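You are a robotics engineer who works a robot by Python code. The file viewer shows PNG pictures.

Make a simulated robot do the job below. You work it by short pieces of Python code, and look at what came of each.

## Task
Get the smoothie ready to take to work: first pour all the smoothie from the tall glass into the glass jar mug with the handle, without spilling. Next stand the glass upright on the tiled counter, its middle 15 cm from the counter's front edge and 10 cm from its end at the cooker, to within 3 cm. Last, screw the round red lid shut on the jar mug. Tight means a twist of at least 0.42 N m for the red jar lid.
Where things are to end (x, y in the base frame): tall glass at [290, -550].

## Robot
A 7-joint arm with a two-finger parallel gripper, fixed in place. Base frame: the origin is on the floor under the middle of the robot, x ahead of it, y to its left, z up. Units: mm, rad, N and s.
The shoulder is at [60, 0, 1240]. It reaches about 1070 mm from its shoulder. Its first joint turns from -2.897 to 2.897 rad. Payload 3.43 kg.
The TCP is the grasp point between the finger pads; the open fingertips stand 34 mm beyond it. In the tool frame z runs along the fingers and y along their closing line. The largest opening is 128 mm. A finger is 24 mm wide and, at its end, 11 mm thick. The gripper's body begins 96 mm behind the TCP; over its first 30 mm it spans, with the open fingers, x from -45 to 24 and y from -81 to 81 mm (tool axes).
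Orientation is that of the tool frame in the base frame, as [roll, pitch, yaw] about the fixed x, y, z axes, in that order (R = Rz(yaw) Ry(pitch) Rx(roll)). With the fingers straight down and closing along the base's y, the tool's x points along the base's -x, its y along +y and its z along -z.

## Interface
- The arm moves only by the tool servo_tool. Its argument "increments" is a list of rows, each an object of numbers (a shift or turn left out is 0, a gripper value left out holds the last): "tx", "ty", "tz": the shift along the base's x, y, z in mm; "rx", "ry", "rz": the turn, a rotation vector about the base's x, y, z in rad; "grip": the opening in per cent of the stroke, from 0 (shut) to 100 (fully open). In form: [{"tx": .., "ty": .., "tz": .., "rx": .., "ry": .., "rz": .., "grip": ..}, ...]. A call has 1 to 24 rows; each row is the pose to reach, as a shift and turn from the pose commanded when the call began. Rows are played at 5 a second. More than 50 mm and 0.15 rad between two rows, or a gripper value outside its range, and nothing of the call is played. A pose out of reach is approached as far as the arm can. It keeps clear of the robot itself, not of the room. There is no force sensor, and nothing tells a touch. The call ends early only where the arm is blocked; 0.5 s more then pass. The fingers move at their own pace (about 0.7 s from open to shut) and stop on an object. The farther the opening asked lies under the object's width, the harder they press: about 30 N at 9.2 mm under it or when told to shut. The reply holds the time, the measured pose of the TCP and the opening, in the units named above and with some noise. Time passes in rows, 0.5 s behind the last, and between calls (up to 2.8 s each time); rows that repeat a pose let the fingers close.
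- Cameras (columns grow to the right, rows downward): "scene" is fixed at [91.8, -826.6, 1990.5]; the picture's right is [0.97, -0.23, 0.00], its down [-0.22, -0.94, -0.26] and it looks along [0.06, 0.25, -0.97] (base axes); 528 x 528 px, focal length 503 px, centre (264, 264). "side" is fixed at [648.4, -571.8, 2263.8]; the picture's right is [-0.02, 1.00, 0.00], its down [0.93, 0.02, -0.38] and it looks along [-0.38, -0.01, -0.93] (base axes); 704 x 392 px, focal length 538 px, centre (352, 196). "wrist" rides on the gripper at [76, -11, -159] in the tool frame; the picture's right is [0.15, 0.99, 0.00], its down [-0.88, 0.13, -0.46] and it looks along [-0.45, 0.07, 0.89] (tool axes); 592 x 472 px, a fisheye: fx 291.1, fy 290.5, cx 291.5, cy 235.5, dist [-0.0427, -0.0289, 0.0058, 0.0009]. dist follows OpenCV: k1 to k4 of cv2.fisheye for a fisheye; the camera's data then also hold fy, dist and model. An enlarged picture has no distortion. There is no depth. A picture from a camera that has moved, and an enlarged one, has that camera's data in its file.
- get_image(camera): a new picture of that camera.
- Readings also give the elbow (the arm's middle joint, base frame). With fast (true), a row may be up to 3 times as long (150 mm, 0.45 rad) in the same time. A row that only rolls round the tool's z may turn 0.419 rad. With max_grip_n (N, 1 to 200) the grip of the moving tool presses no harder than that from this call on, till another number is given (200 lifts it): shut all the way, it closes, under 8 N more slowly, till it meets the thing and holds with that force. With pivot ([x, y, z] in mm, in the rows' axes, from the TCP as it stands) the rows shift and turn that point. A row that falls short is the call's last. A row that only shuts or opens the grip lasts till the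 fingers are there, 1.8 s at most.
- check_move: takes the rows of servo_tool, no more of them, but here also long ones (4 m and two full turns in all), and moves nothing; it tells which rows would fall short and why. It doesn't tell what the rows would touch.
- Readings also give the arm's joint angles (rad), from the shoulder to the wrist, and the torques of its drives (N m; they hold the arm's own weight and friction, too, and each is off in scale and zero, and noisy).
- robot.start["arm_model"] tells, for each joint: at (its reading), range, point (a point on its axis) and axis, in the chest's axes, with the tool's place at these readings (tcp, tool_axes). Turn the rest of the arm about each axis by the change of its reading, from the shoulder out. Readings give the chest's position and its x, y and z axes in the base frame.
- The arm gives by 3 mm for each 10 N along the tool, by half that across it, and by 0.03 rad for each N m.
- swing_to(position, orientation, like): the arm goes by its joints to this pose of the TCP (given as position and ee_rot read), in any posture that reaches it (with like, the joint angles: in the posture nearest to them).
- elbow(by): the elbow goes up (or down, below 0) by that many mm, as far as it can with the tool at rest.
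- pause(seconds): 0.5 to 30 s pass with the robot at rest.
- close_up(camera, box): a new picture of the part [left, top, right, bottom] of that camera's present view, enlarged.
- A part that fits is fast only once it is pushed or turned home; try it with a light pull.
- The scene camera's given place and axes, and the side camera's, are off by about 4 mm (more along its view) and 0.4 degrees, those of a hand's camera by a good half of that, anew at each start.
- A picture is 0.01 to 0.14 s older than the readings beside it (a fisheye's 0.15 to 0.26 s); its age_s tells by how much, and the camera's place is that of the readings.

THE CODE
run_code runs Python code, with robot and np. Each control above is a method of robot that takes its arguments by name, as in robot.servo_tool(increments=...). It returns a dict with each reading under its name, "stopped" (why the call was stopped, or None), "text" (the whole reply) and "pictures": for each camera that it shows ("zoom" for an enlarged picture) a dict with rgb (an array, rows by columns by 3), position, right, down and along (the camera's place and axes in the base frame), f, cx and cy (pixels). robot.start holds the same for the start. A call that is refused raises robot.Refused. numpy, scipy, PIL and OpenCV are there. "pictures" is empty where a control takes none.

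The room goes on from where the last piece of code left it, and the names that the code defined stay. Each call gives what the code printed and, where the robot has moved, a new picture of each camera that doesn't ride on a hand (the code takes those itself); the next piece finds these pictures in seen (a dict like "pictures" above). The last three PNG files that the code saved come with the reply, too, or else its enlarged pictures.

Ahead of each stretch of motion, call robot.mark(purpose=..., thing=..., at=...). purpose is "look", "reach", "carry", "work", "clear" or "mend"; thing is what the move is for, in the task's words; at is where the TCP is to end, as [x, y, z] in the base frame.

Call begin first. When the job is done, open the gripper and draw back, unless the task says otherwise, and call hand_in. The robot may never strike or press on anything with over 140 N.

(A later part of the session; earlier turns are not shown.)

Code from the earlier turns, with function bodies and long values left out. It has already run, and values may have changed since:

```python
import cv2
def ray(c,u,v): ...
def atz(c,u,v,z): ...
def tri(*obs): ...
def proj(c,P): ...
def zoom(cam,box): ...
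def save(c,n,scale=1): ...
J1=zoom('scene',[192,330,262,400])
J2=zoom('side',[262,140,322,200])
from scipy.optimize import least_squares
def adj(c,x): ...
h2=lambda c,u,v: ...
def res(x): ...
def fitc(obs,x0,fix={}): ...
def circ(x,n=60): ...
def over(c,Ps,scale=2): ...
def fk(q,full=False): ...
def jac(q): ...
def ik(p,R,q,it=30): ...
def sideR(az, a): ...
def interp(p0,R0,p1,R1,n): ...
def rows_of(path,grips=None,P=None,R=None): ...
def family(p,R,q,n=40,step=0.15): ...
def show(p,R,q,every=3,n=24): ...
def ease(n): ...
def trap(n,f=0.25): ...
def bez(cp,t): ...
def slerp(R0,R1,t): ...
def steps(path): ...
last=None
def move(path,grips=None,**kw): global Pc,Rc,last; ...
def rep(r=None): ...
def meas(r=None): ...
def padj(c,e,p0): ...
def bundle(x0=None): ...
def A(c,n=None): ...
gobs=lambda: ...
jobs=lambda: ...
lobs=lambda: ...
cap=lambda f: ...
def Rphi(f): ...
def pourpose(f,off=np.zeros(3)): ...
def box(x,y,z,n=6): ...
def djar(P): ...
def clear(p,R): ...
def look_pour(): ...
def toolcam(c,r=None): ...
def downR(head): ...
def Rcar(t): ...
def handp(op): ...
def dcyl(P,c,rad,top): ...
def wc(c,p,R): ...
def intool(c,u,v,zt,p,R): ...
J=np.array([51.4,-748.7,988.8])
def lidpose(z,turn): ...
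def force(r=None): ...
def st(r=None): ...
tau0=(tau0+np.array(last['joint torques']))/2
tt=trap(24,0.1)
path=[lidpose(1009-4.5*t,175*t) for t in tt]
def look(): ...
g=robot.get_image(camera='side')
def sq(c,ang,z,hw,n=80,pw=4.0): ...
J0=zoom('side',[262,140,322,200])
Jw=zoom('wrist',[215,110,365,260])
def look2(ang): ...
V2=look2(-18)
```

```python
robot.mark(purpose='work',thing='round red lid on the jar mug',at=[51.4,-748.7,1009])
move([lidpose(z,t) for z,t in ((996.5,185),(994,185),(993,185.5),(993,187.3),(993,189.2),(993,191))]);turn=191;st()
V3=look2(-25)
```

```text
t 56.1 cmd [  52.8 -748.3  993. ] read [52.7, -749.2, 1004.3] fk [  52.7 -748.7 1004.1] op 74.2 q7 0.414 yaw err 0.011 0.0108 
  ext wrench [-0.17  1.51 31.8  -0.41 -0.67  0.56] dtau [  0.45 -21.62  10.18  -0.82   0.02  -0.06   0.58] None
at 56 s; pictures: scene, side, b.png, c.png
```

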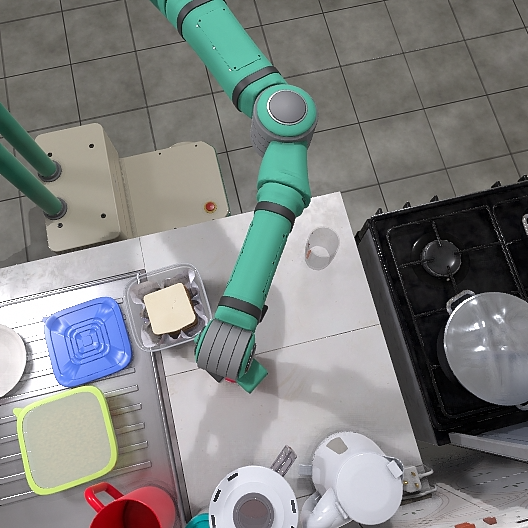

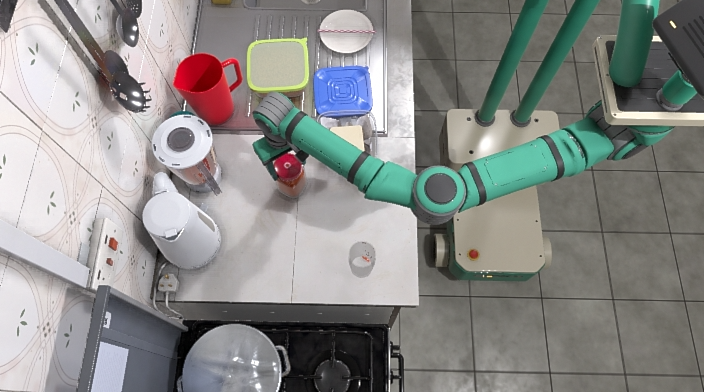

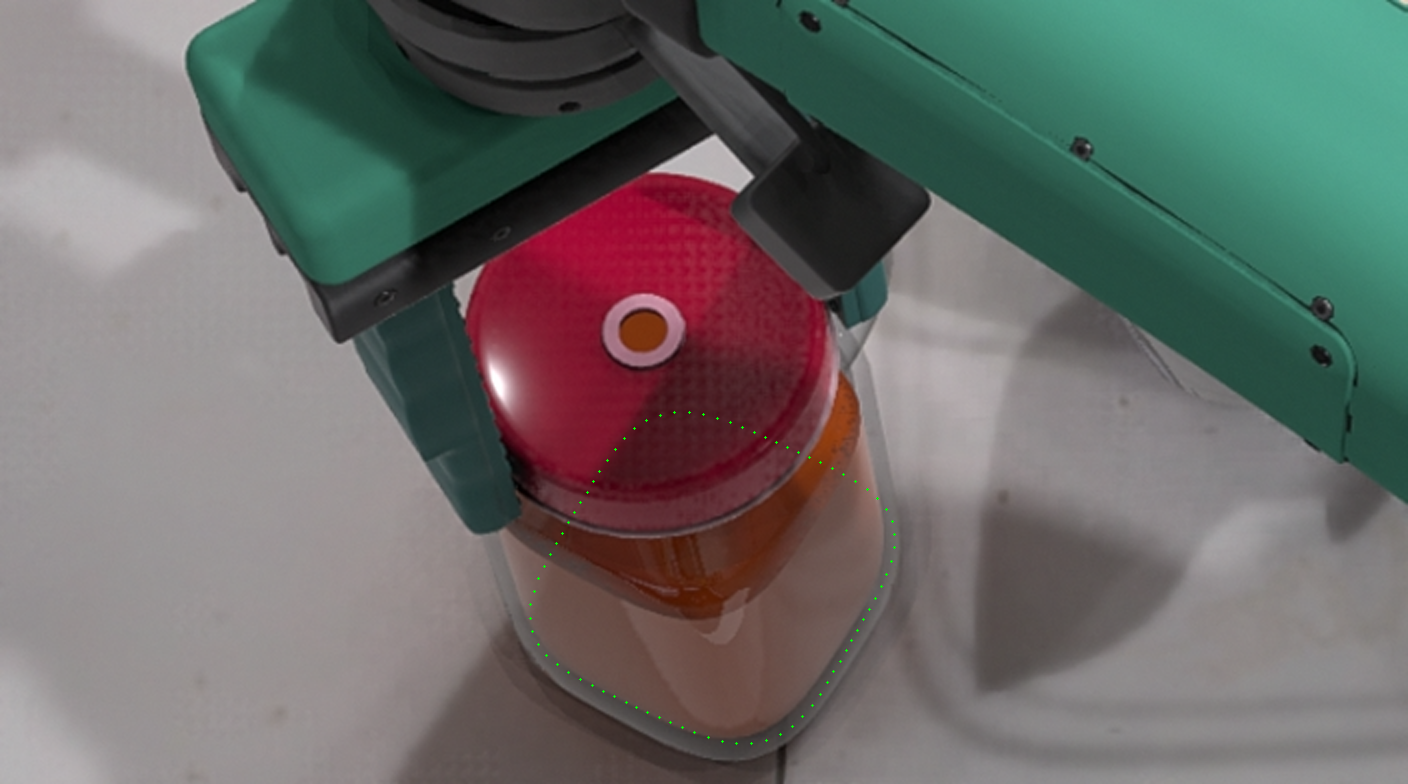

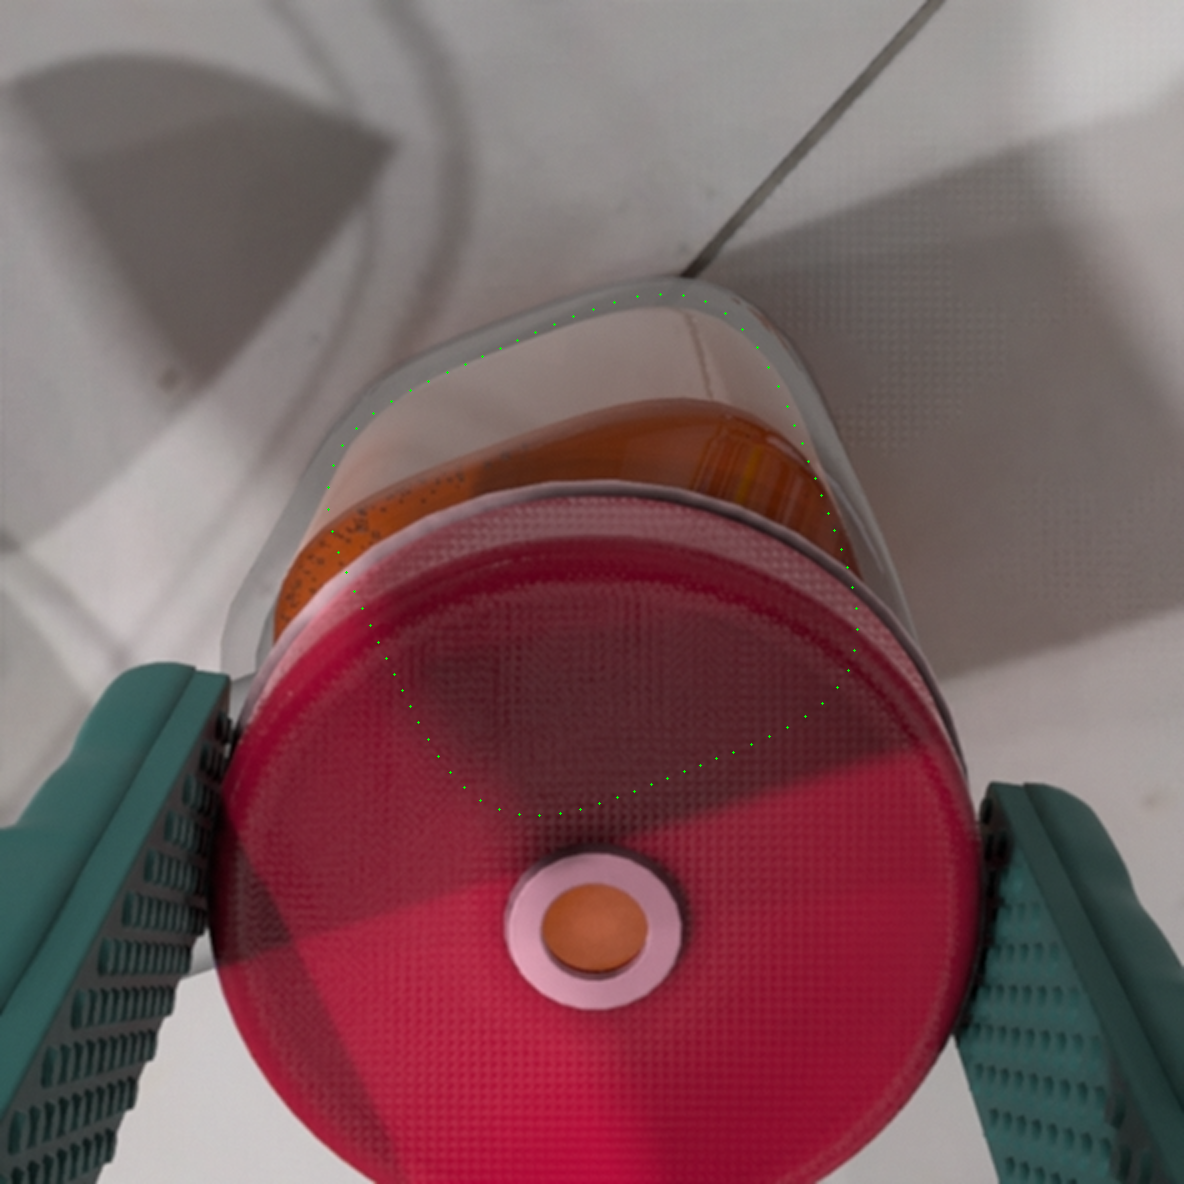

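```python
rs=[last]
for i in range(3):
    r=robot.pause(seconds=0.5);rs.append(r);st(r)
print([r['joint torques'][6] for r in rs],tau0[6])
def outline(c,z=868,a0=-75,a1=75):
    im=cv2.GaussianBlur(c['rgb'].astype(np.float32),(0,0),1.0);red=(im[...,0]-im[...,2])/(im.sum(2)+1)
    out=[];cc=A(c)
    for a in np.radians(np.arange(a0,a1,2.)):
        rr=np.arange(26,48,.2);P=np.stack([J[0]+rr*np.cos(a),J[1]+rr*np.sin(a),z+0*rr],1);uv=proj(cc,P).astype(np.float32)
        v=cv2.remap(red,uv[None,:,0],uv[None,:,1],cv2.INTER_LINEAR)[0];k=np.argmin(np.gradient(v));out.append(P[k,:2])
    return np.array(out)
def fitsq(P,x0):
    def f(x):
        d=P-x[:2];a=np.radians(x[2]);u=d@[np.cos(a),np.sin(a)];v=d@[-np.sin(a),np.cos(a)]
        return np.r_[(np.abs(u)**4+np.abs(v)**4)**.25-33.7]
    so=least_squares(f,x0,loss='soft_l1',f_scale=.3);return so.x,np.abs(so.fun).mean()
for c,a in ((J2,0),(J0,-18),(V2[0],-24),(V3[0],-26)):
    print(fitsq(outline(c,a0=-50,a1=95),[J[0],J[1],a]))
```

```text
t 56.6 cmd [  52.8 -748.3  993. ] read [52.7, -749.1, 1004.3] fk [  53.1 -748.9 1004.1] op 74.2 q7 0.415 yaw err 0.011 0.0099 
  ext wrench [-0.71 -0.54 31.62  0.15 -0.66  0.62] dtau [  0.12 -21.32  10.31  -0.57   0.02  -0.02   0.64] None
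t 57.1 cmd [  52.8 -748.3  993. ] read [52.7, -749.1, 1004.3] fk [  53.1 -748.9 1004.1] op 74.2 q7 0.415 yaw err 0.01 0.0099 
  ext wrench [-0.51 -0.56 31.33  0.15 -0.58  0.64] dtau [  0.29 -21.14  10.2   -0.47   0.08  -0.07   0.66] None
t 57.6 cmd [  52.8 -748.3  993. ] read [52.7, -749.1, 1004.3] fk [  53.1 -748.9 1004.1] op 74.2 q7 0.415 yaw err 0.01 0.0099 
  ext wrench [ 0.1   1.95 31.25 -0.46 -0.41  0.48] dtau [  0.56 -21.04  10.3   -0.86   0.03  -0.01   0.5 ] None
[0.35, 0.41, 0.43, 0.26] -0.235
(array([  50.528, -753.627,   -5.297]), np.float64(1.659950176293489))
(array([  49.895, -749.637,  -18.378]), np.float64(0.26134663439210404))
(array([  50.773, -750.554,  -24.654]), np.float64(0.2925544265752722))
(array([  50.68 , -750.422,  -27.057]), np.float64(0.2830907505199417))
at 58 s; pictures: scene, side
```

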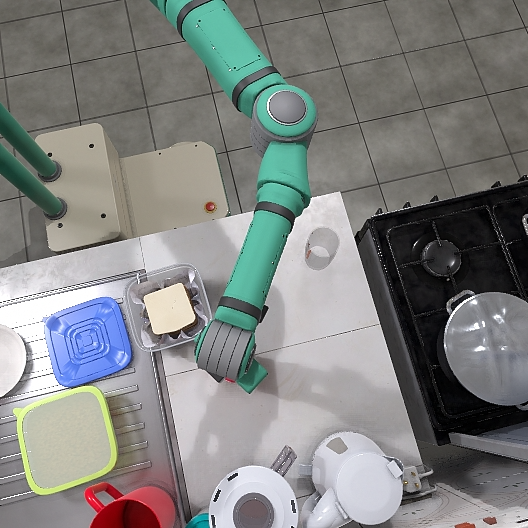

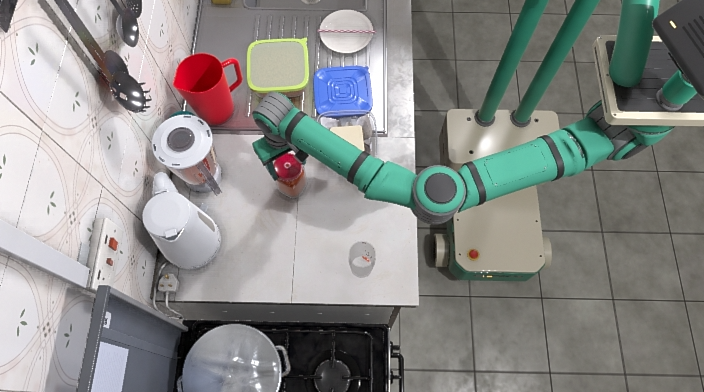

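```python
hp=atz(A(J1),160/2,608/2,945);print('first handle heading',np.degrees(np.arctan2(hp[1]-J[1],hp[0]-J[0])))
robot.mark(purpose='mend',thing='jar mug, turned along with its lid',at=[52.5,-748.5,1005])
move([lidpose(z,t) for z,t in ((996,191),(1000,190.7),(1003.5,190.2),(1005,189),(1005,185),(1005,179),(1005,173),(1005,169),(1005,167.5))]);turn=167.5;st()
V4=look2(-4)
print(fitsq(outline(V4[0],a0=-45,a1=85),[J[0],J[1],-4]))
```

```text
first handle heading 177.06897309180755
t 59.6 cmd [  52.6 -748.  1005. ] read [53.2, -747.4, 1003.6] fk [  52.8 -747.2 1005.7] op 74.2 q7 0.01 yaw err -0.0021 -0.0013 
  ext wrench [ 0.47  2.68 -3.18 -0.6  -0.15 -0.02] dtau [ 0.33  1.83 -1.67 -0.22  0.11  0.02 -0.01] None
(array([  51.125, -749.87 ,   -6.291]), np.float64(0.3028071085672015))
at 60 s; pictures: scene, side, b.png, c.png
```

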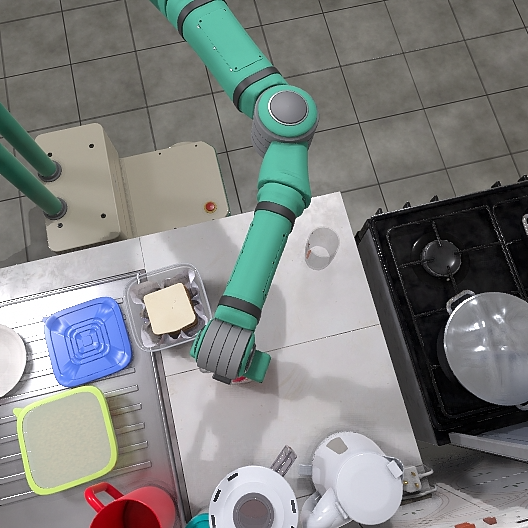

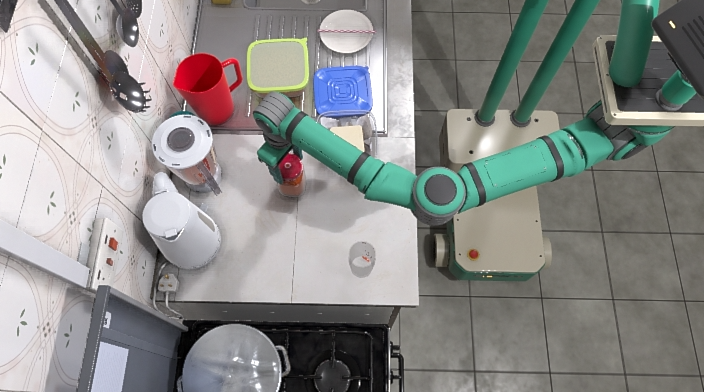

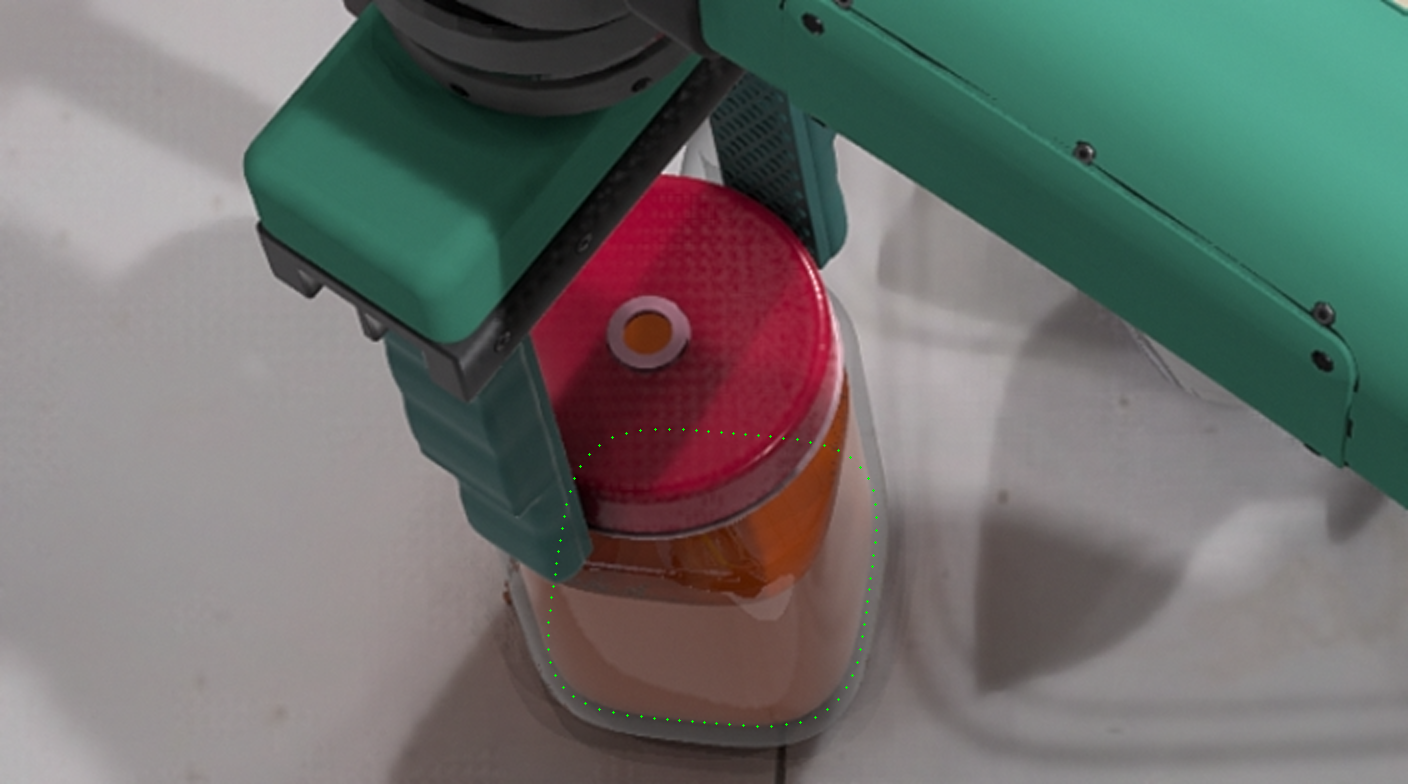

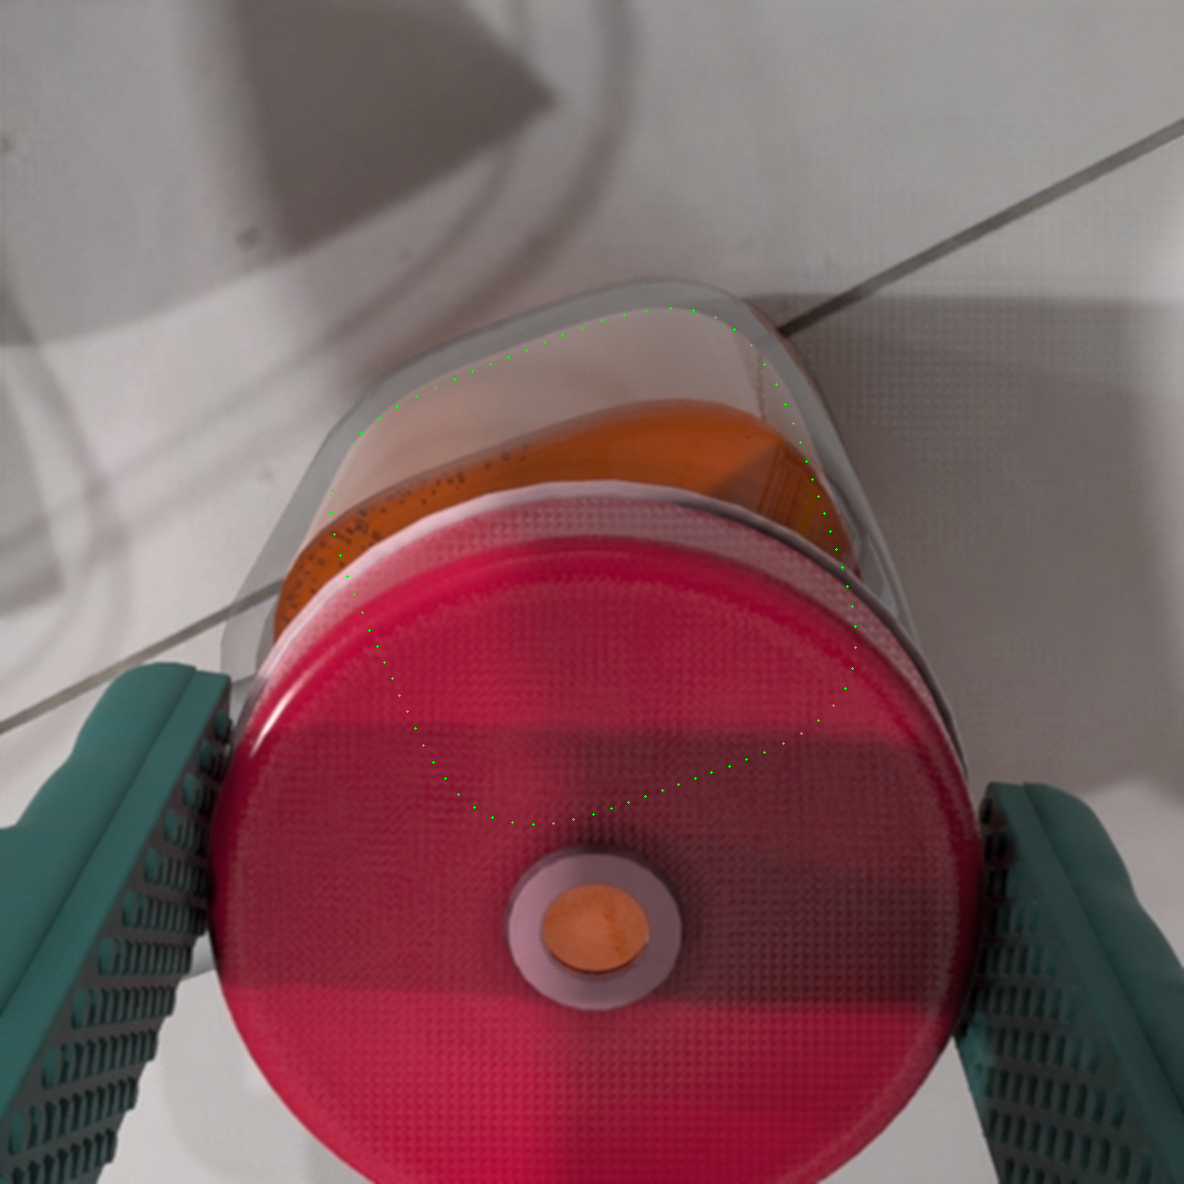

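```python
robot.mark(purpose='reach',thing='top of the round red lid',at=[52.5,-748.2,1024])
zs=[1005,1011,1021,1028,1029,1029,1026,1023.5]
move([lidpose(z,turn) for z in zs],[66,66,66,66,66,37,37,37]);st()
Jw=zoom('wrist',[205,140,385,320]);save(Jw,'a.png',2)
if not last['stopped'] and abs(last['opening']-47)<3:
    robot.mark(purpose='work',thing='round red lid on the jar mug',at=[52.5,-748.2,1023])
    move([lidpose(z,t) for z,t in ((1019,167.5),(1013,167.5),(1007.5,167.5),(1004,167.5),(1003.5,168.5),(1003.5,170.5),(1003.5,172.5),(1003.5,174.5),(1003.5,175.5))]);turn=175.5;st()
    V5=look2(-6)
    print(fitsq(outline(V5[0],a0=-45,a1=85),[J[0],J[1],-6]))
```

```text
t 62.2 cmd [  52.6 -748.  1023.5] read [53.0, -748.1, 1025.5] fk [  53.3 -748.  1025.8] op 47.2 q7 0.01 yaw err -0.0001 0.0016 
  ext wrench [ 2.88  5.43  6.15 -1.62 -0.48 -0.03] dtau [ 2.11 -5.21  0.96 -0.24 -0.7   0.16 -0.02] None
t 64.4 cmd [  52.7 -748.1 1003.5] read [50.9, -748.8, 1026.2] fk [  52.2 -749.1 1025.4] op 46.8 q7 0.138 yaw err 0.0185 0.0145 
  ext wrench [ 3.08  0.23 54.45 -0.12 -1.29  0.7 ] dtau [  3.06 -37.42  16.66  -0.07  -0.93   0.45   0.74] None
(array([  50.776, -750.688,   -7.389]), np.float64(0.4912178395787511))
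at 64 s; pictures: scene, side, a.png, b.png, c.png
```

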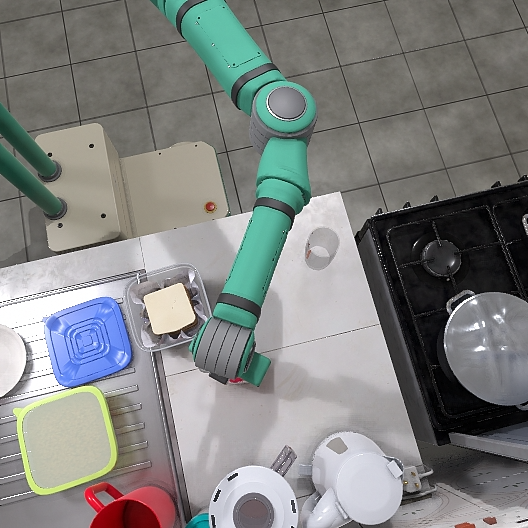

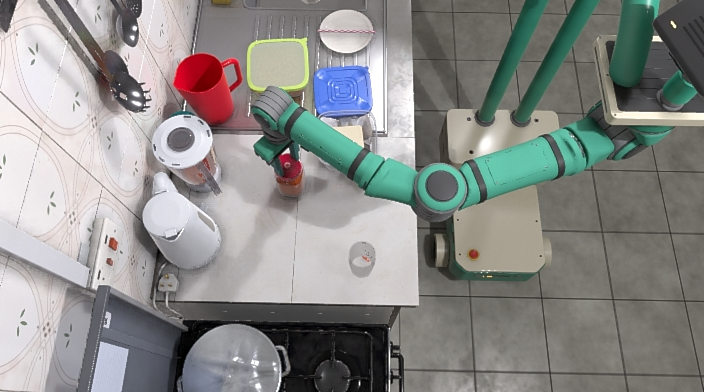

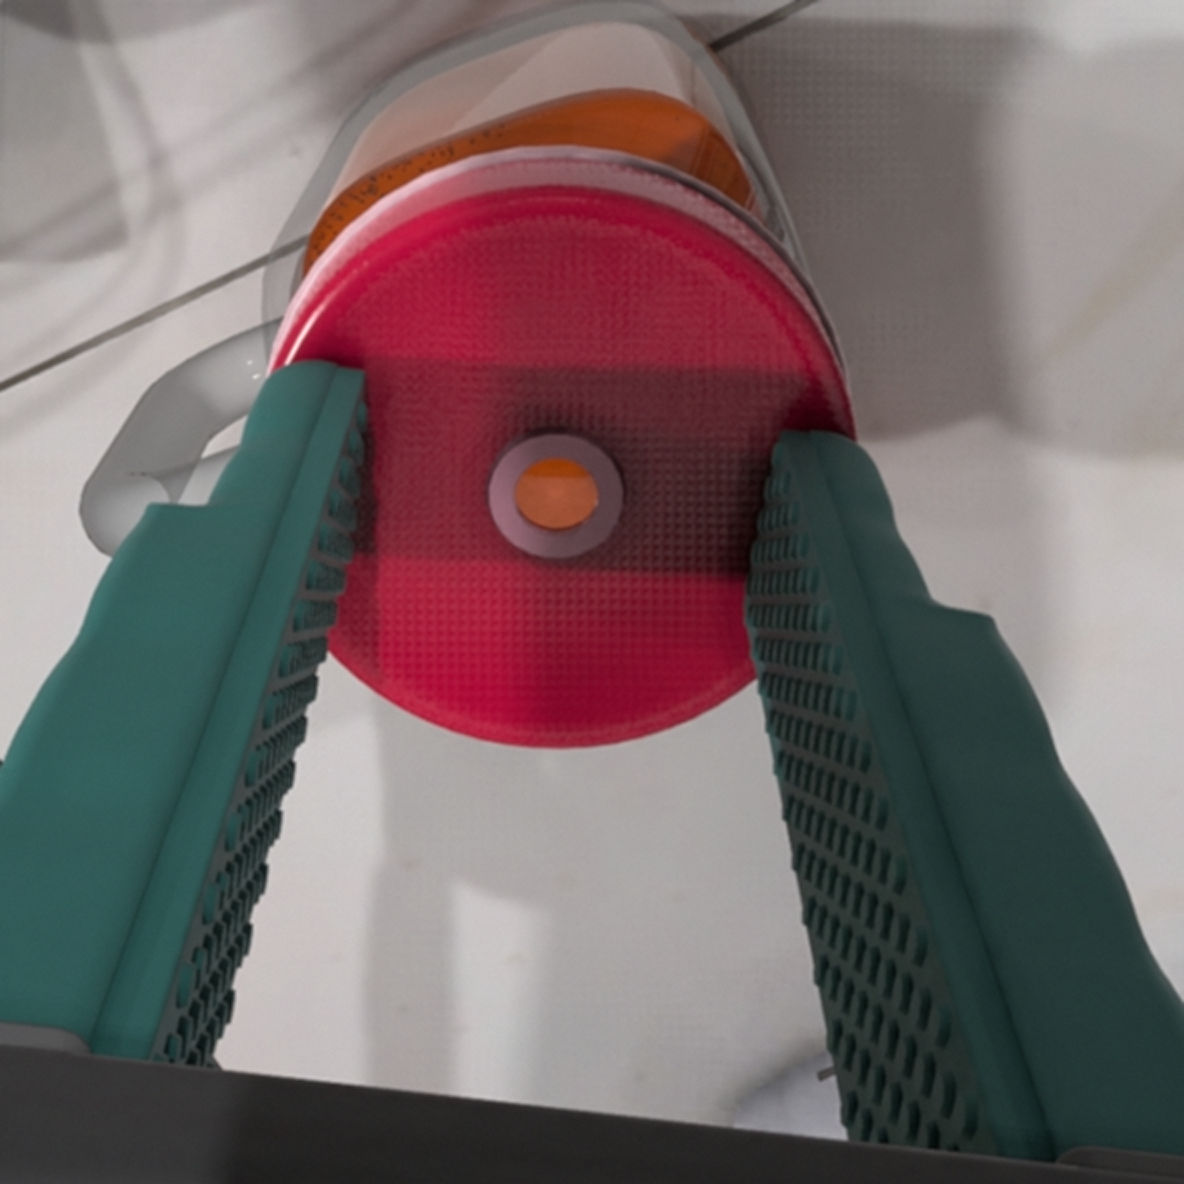

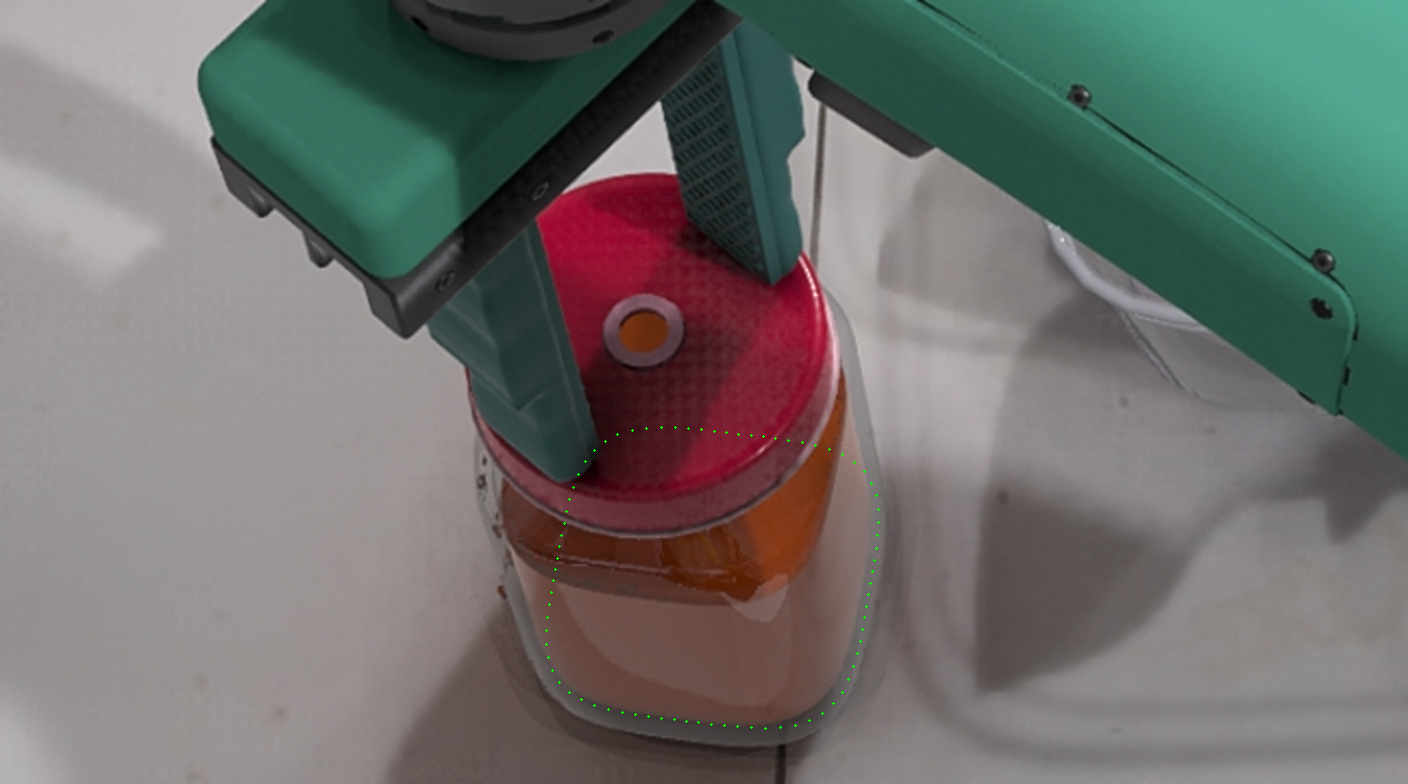

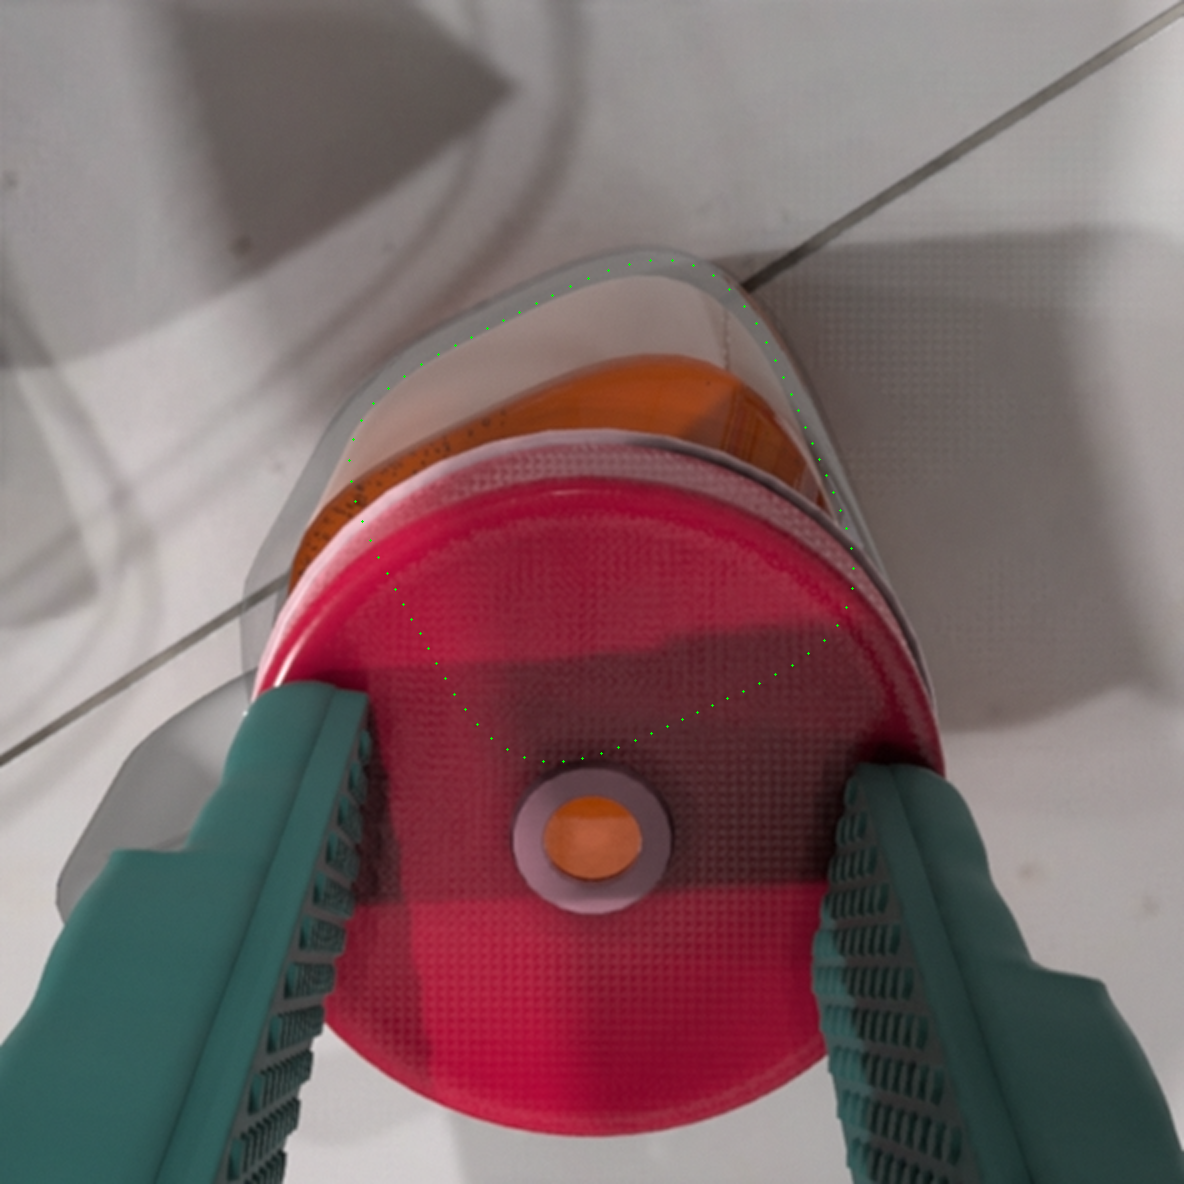

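```python
move([lidpose(1003.5,t) for t in (177,179,180.5)]);turn=180.5;st()
V6=look2(-7)
print(fitsq(outline(V6[0],a0=-45,a1=85),[J[0],J[1],-7]))
im=np.vstack([V5[1]['rgb'][190:380,100:500],V6[1]['rgb'][190:380,100:500]]);save(im,'a.png',3)
```

```text
t 65.3 cmd [  52.7 -748.1 1003.5] read [52.0, -750.1, 1025.3] fk [  52.2 -750.4 1026. ] op 46.8 q7 0.22 yaw err 0.0198 0.0201 
  ext wrench [ 1.75 -3.28 56.29  0.24 -1.33  0.83] dtau [  2.21 -38.8   17.98   0.48  -1.12  -0.16   0.84] None
(array([  50.187, -751.566,   -9.748]), np.float64(0.4802988659277399))
at 65 s; pictures: scene, side, b.png, c.png, a.png
```

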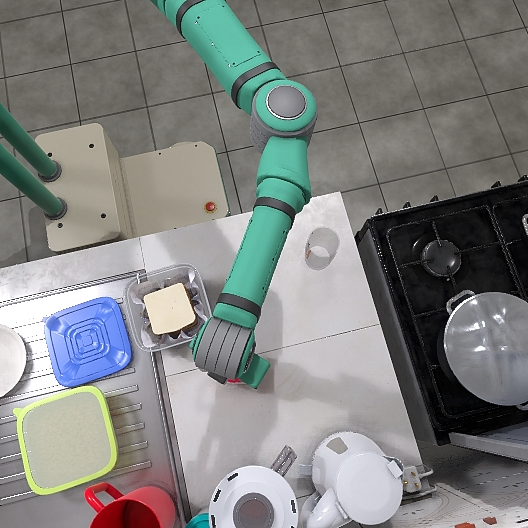

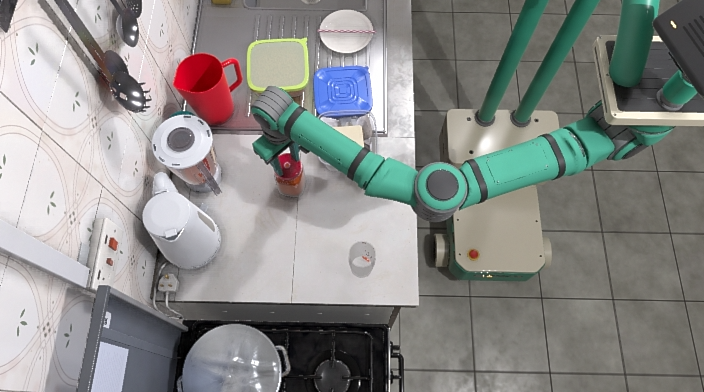

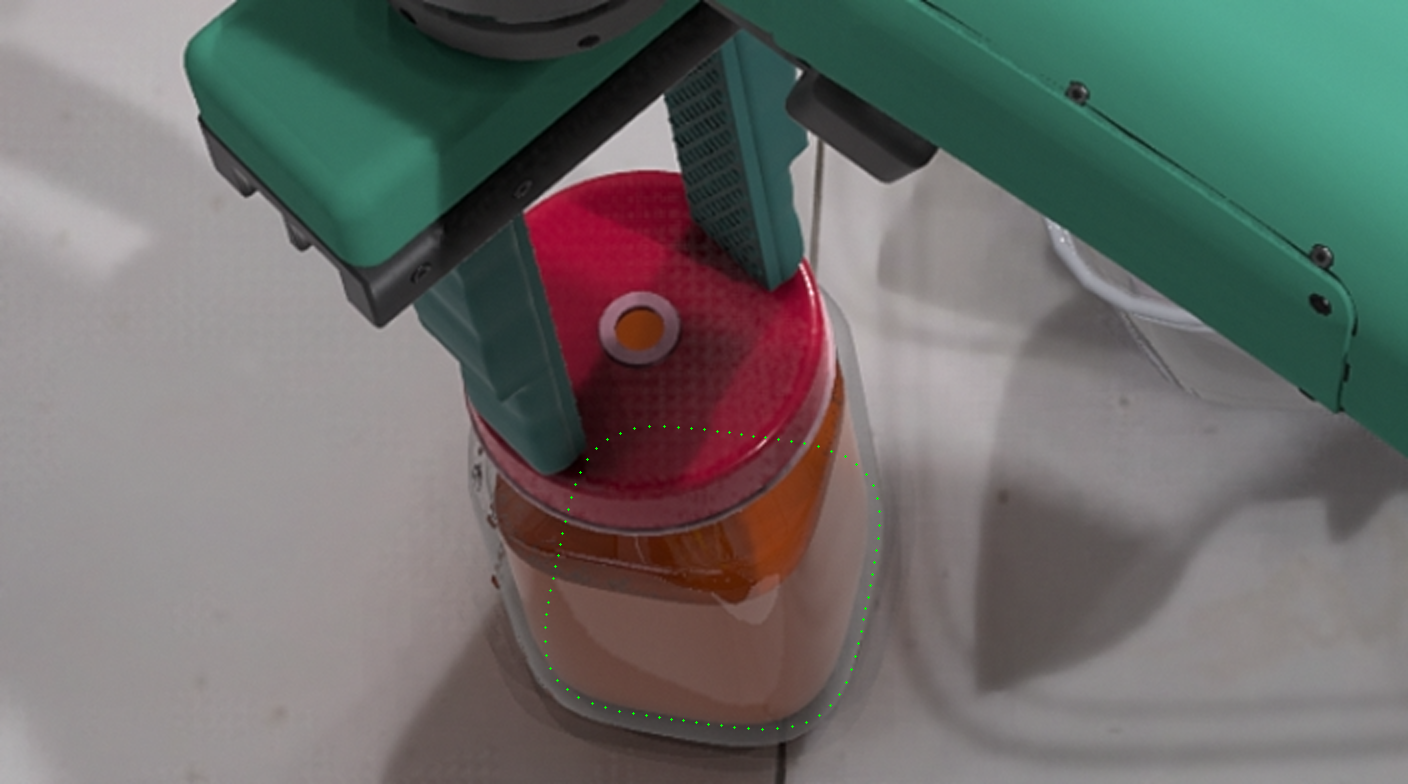

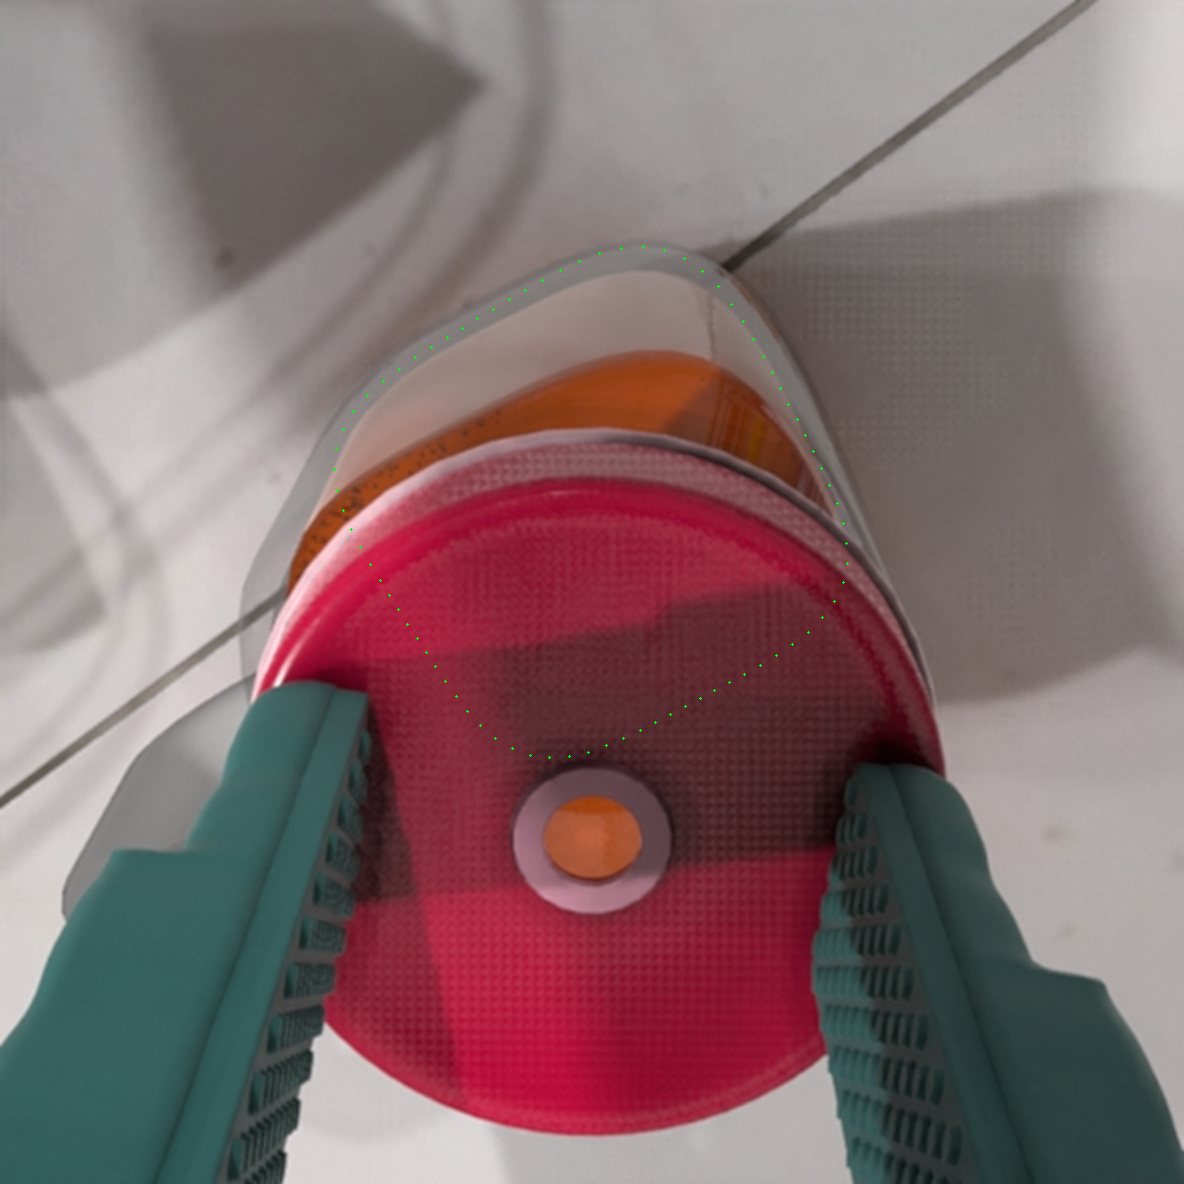

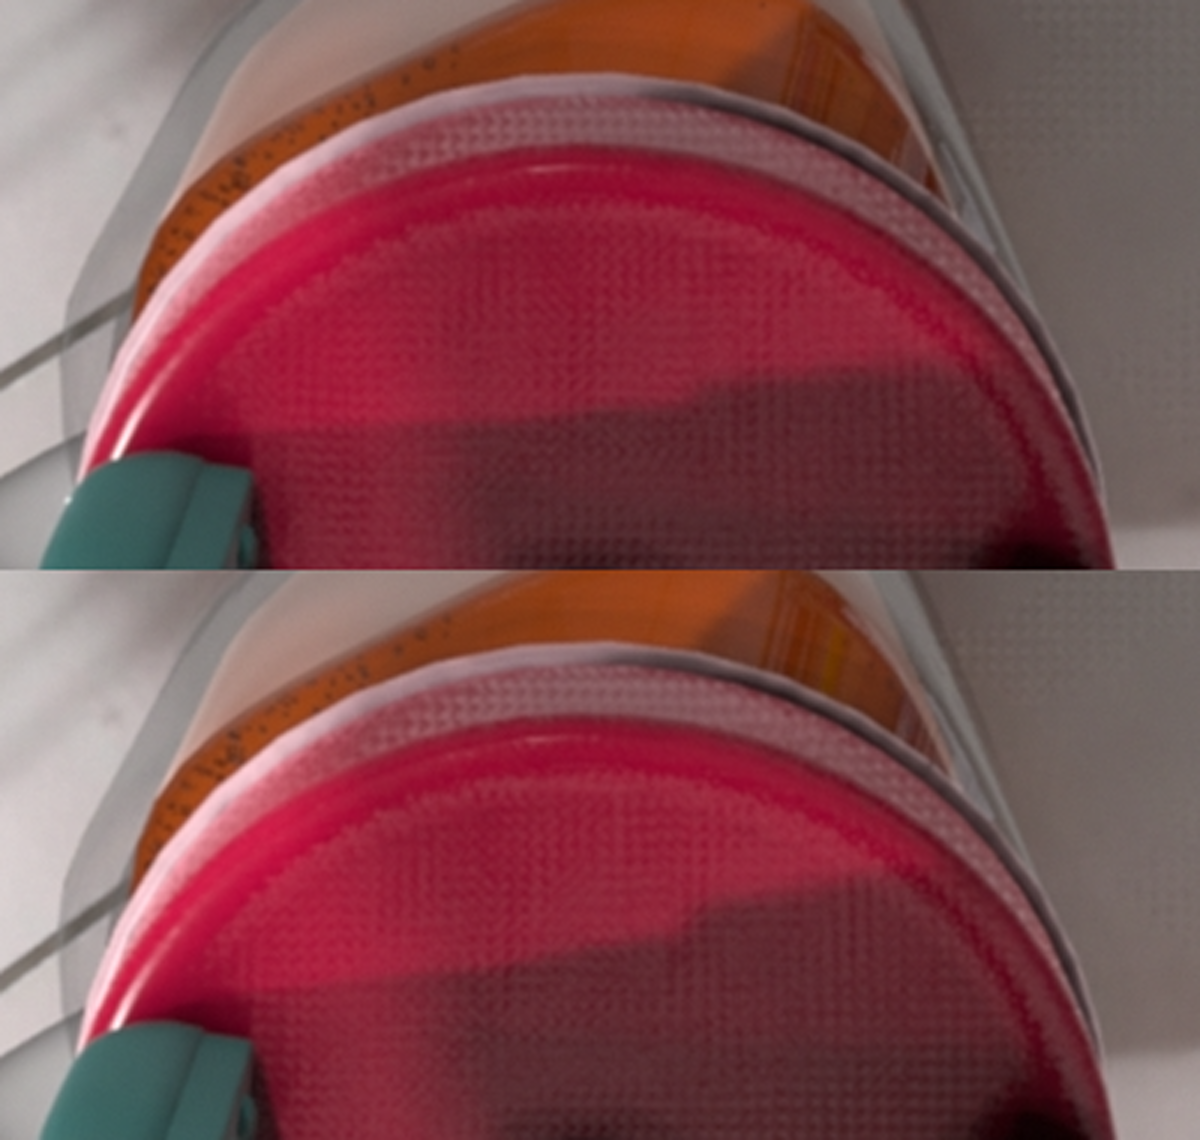

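```python
pe=np.array([170.,-520,1200]);Re=downR(-136-180)
robot.mark(purpose='clear',thing='round red lid',at=pe.tolist())
p0,R0=lidpose(1032,180)
ts=np.arange(1,12)/11;ts=0.35*ts+0.65*ease(11);ts=1-(1-ts)**1.15
path=[lidpose(1008,180.3),lidpose(1018,180),(p0,R0)]+[(bez([p0,p0+[0,0,120],pe],t),Re) for t in ts]
print(steps(path),robot.check_move(increments=rows_of(path))['text'])
move(path,[37,37,37,37,50,65,80,95,100,100,100,100,100,100]);rep()
Ea=zoom('scene',[185,215,365,395]);Eb=zoom('side',[250,135,400,295]);Ea['n']='scene';Eb['n']='side'
Ec=zoom('side',[262,140,322,200]);Ec['n']='side'
gp=[circ([287,-550,991.5,33.5],40)]
save(over(A(Ea),gp),'a.png');save(over(A(Eb),gp),'b.png');save(Ec,'c.png',2)
```

```text
(np.float64(43.4), 0.005) every row is in reach
time: 68.5
position: [169.2, -519.0, 1200.0]
ee_rot: [3.138, 0.003, 0.766]
opening: 127.4
joint angles: [0.485, 1.826, 1.285, 1.815, -1.89, -1.773, 0.007]
joint torques: [-1.68, 37.0, -14.26, -3.04, -0.11, -0.11, -0.22]
elbow: [411.0, -230.6, 1360.9]
joints allow a turn about the tool's z of: [2.967, -1.745]
chest position: [60.4, -0.6, 1240.4]
chest axes: [[1.0, -0.0001, 0.0001], [0.0001, 1.0, 0.0001], [-0.0001, -0.0001, 1.0]]
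err pos [-0.8  1.   0. ] rot [-0.005 -0.    -0.002]
at 68 s; pictures: scene, side, a.png, b.png, c.png
```

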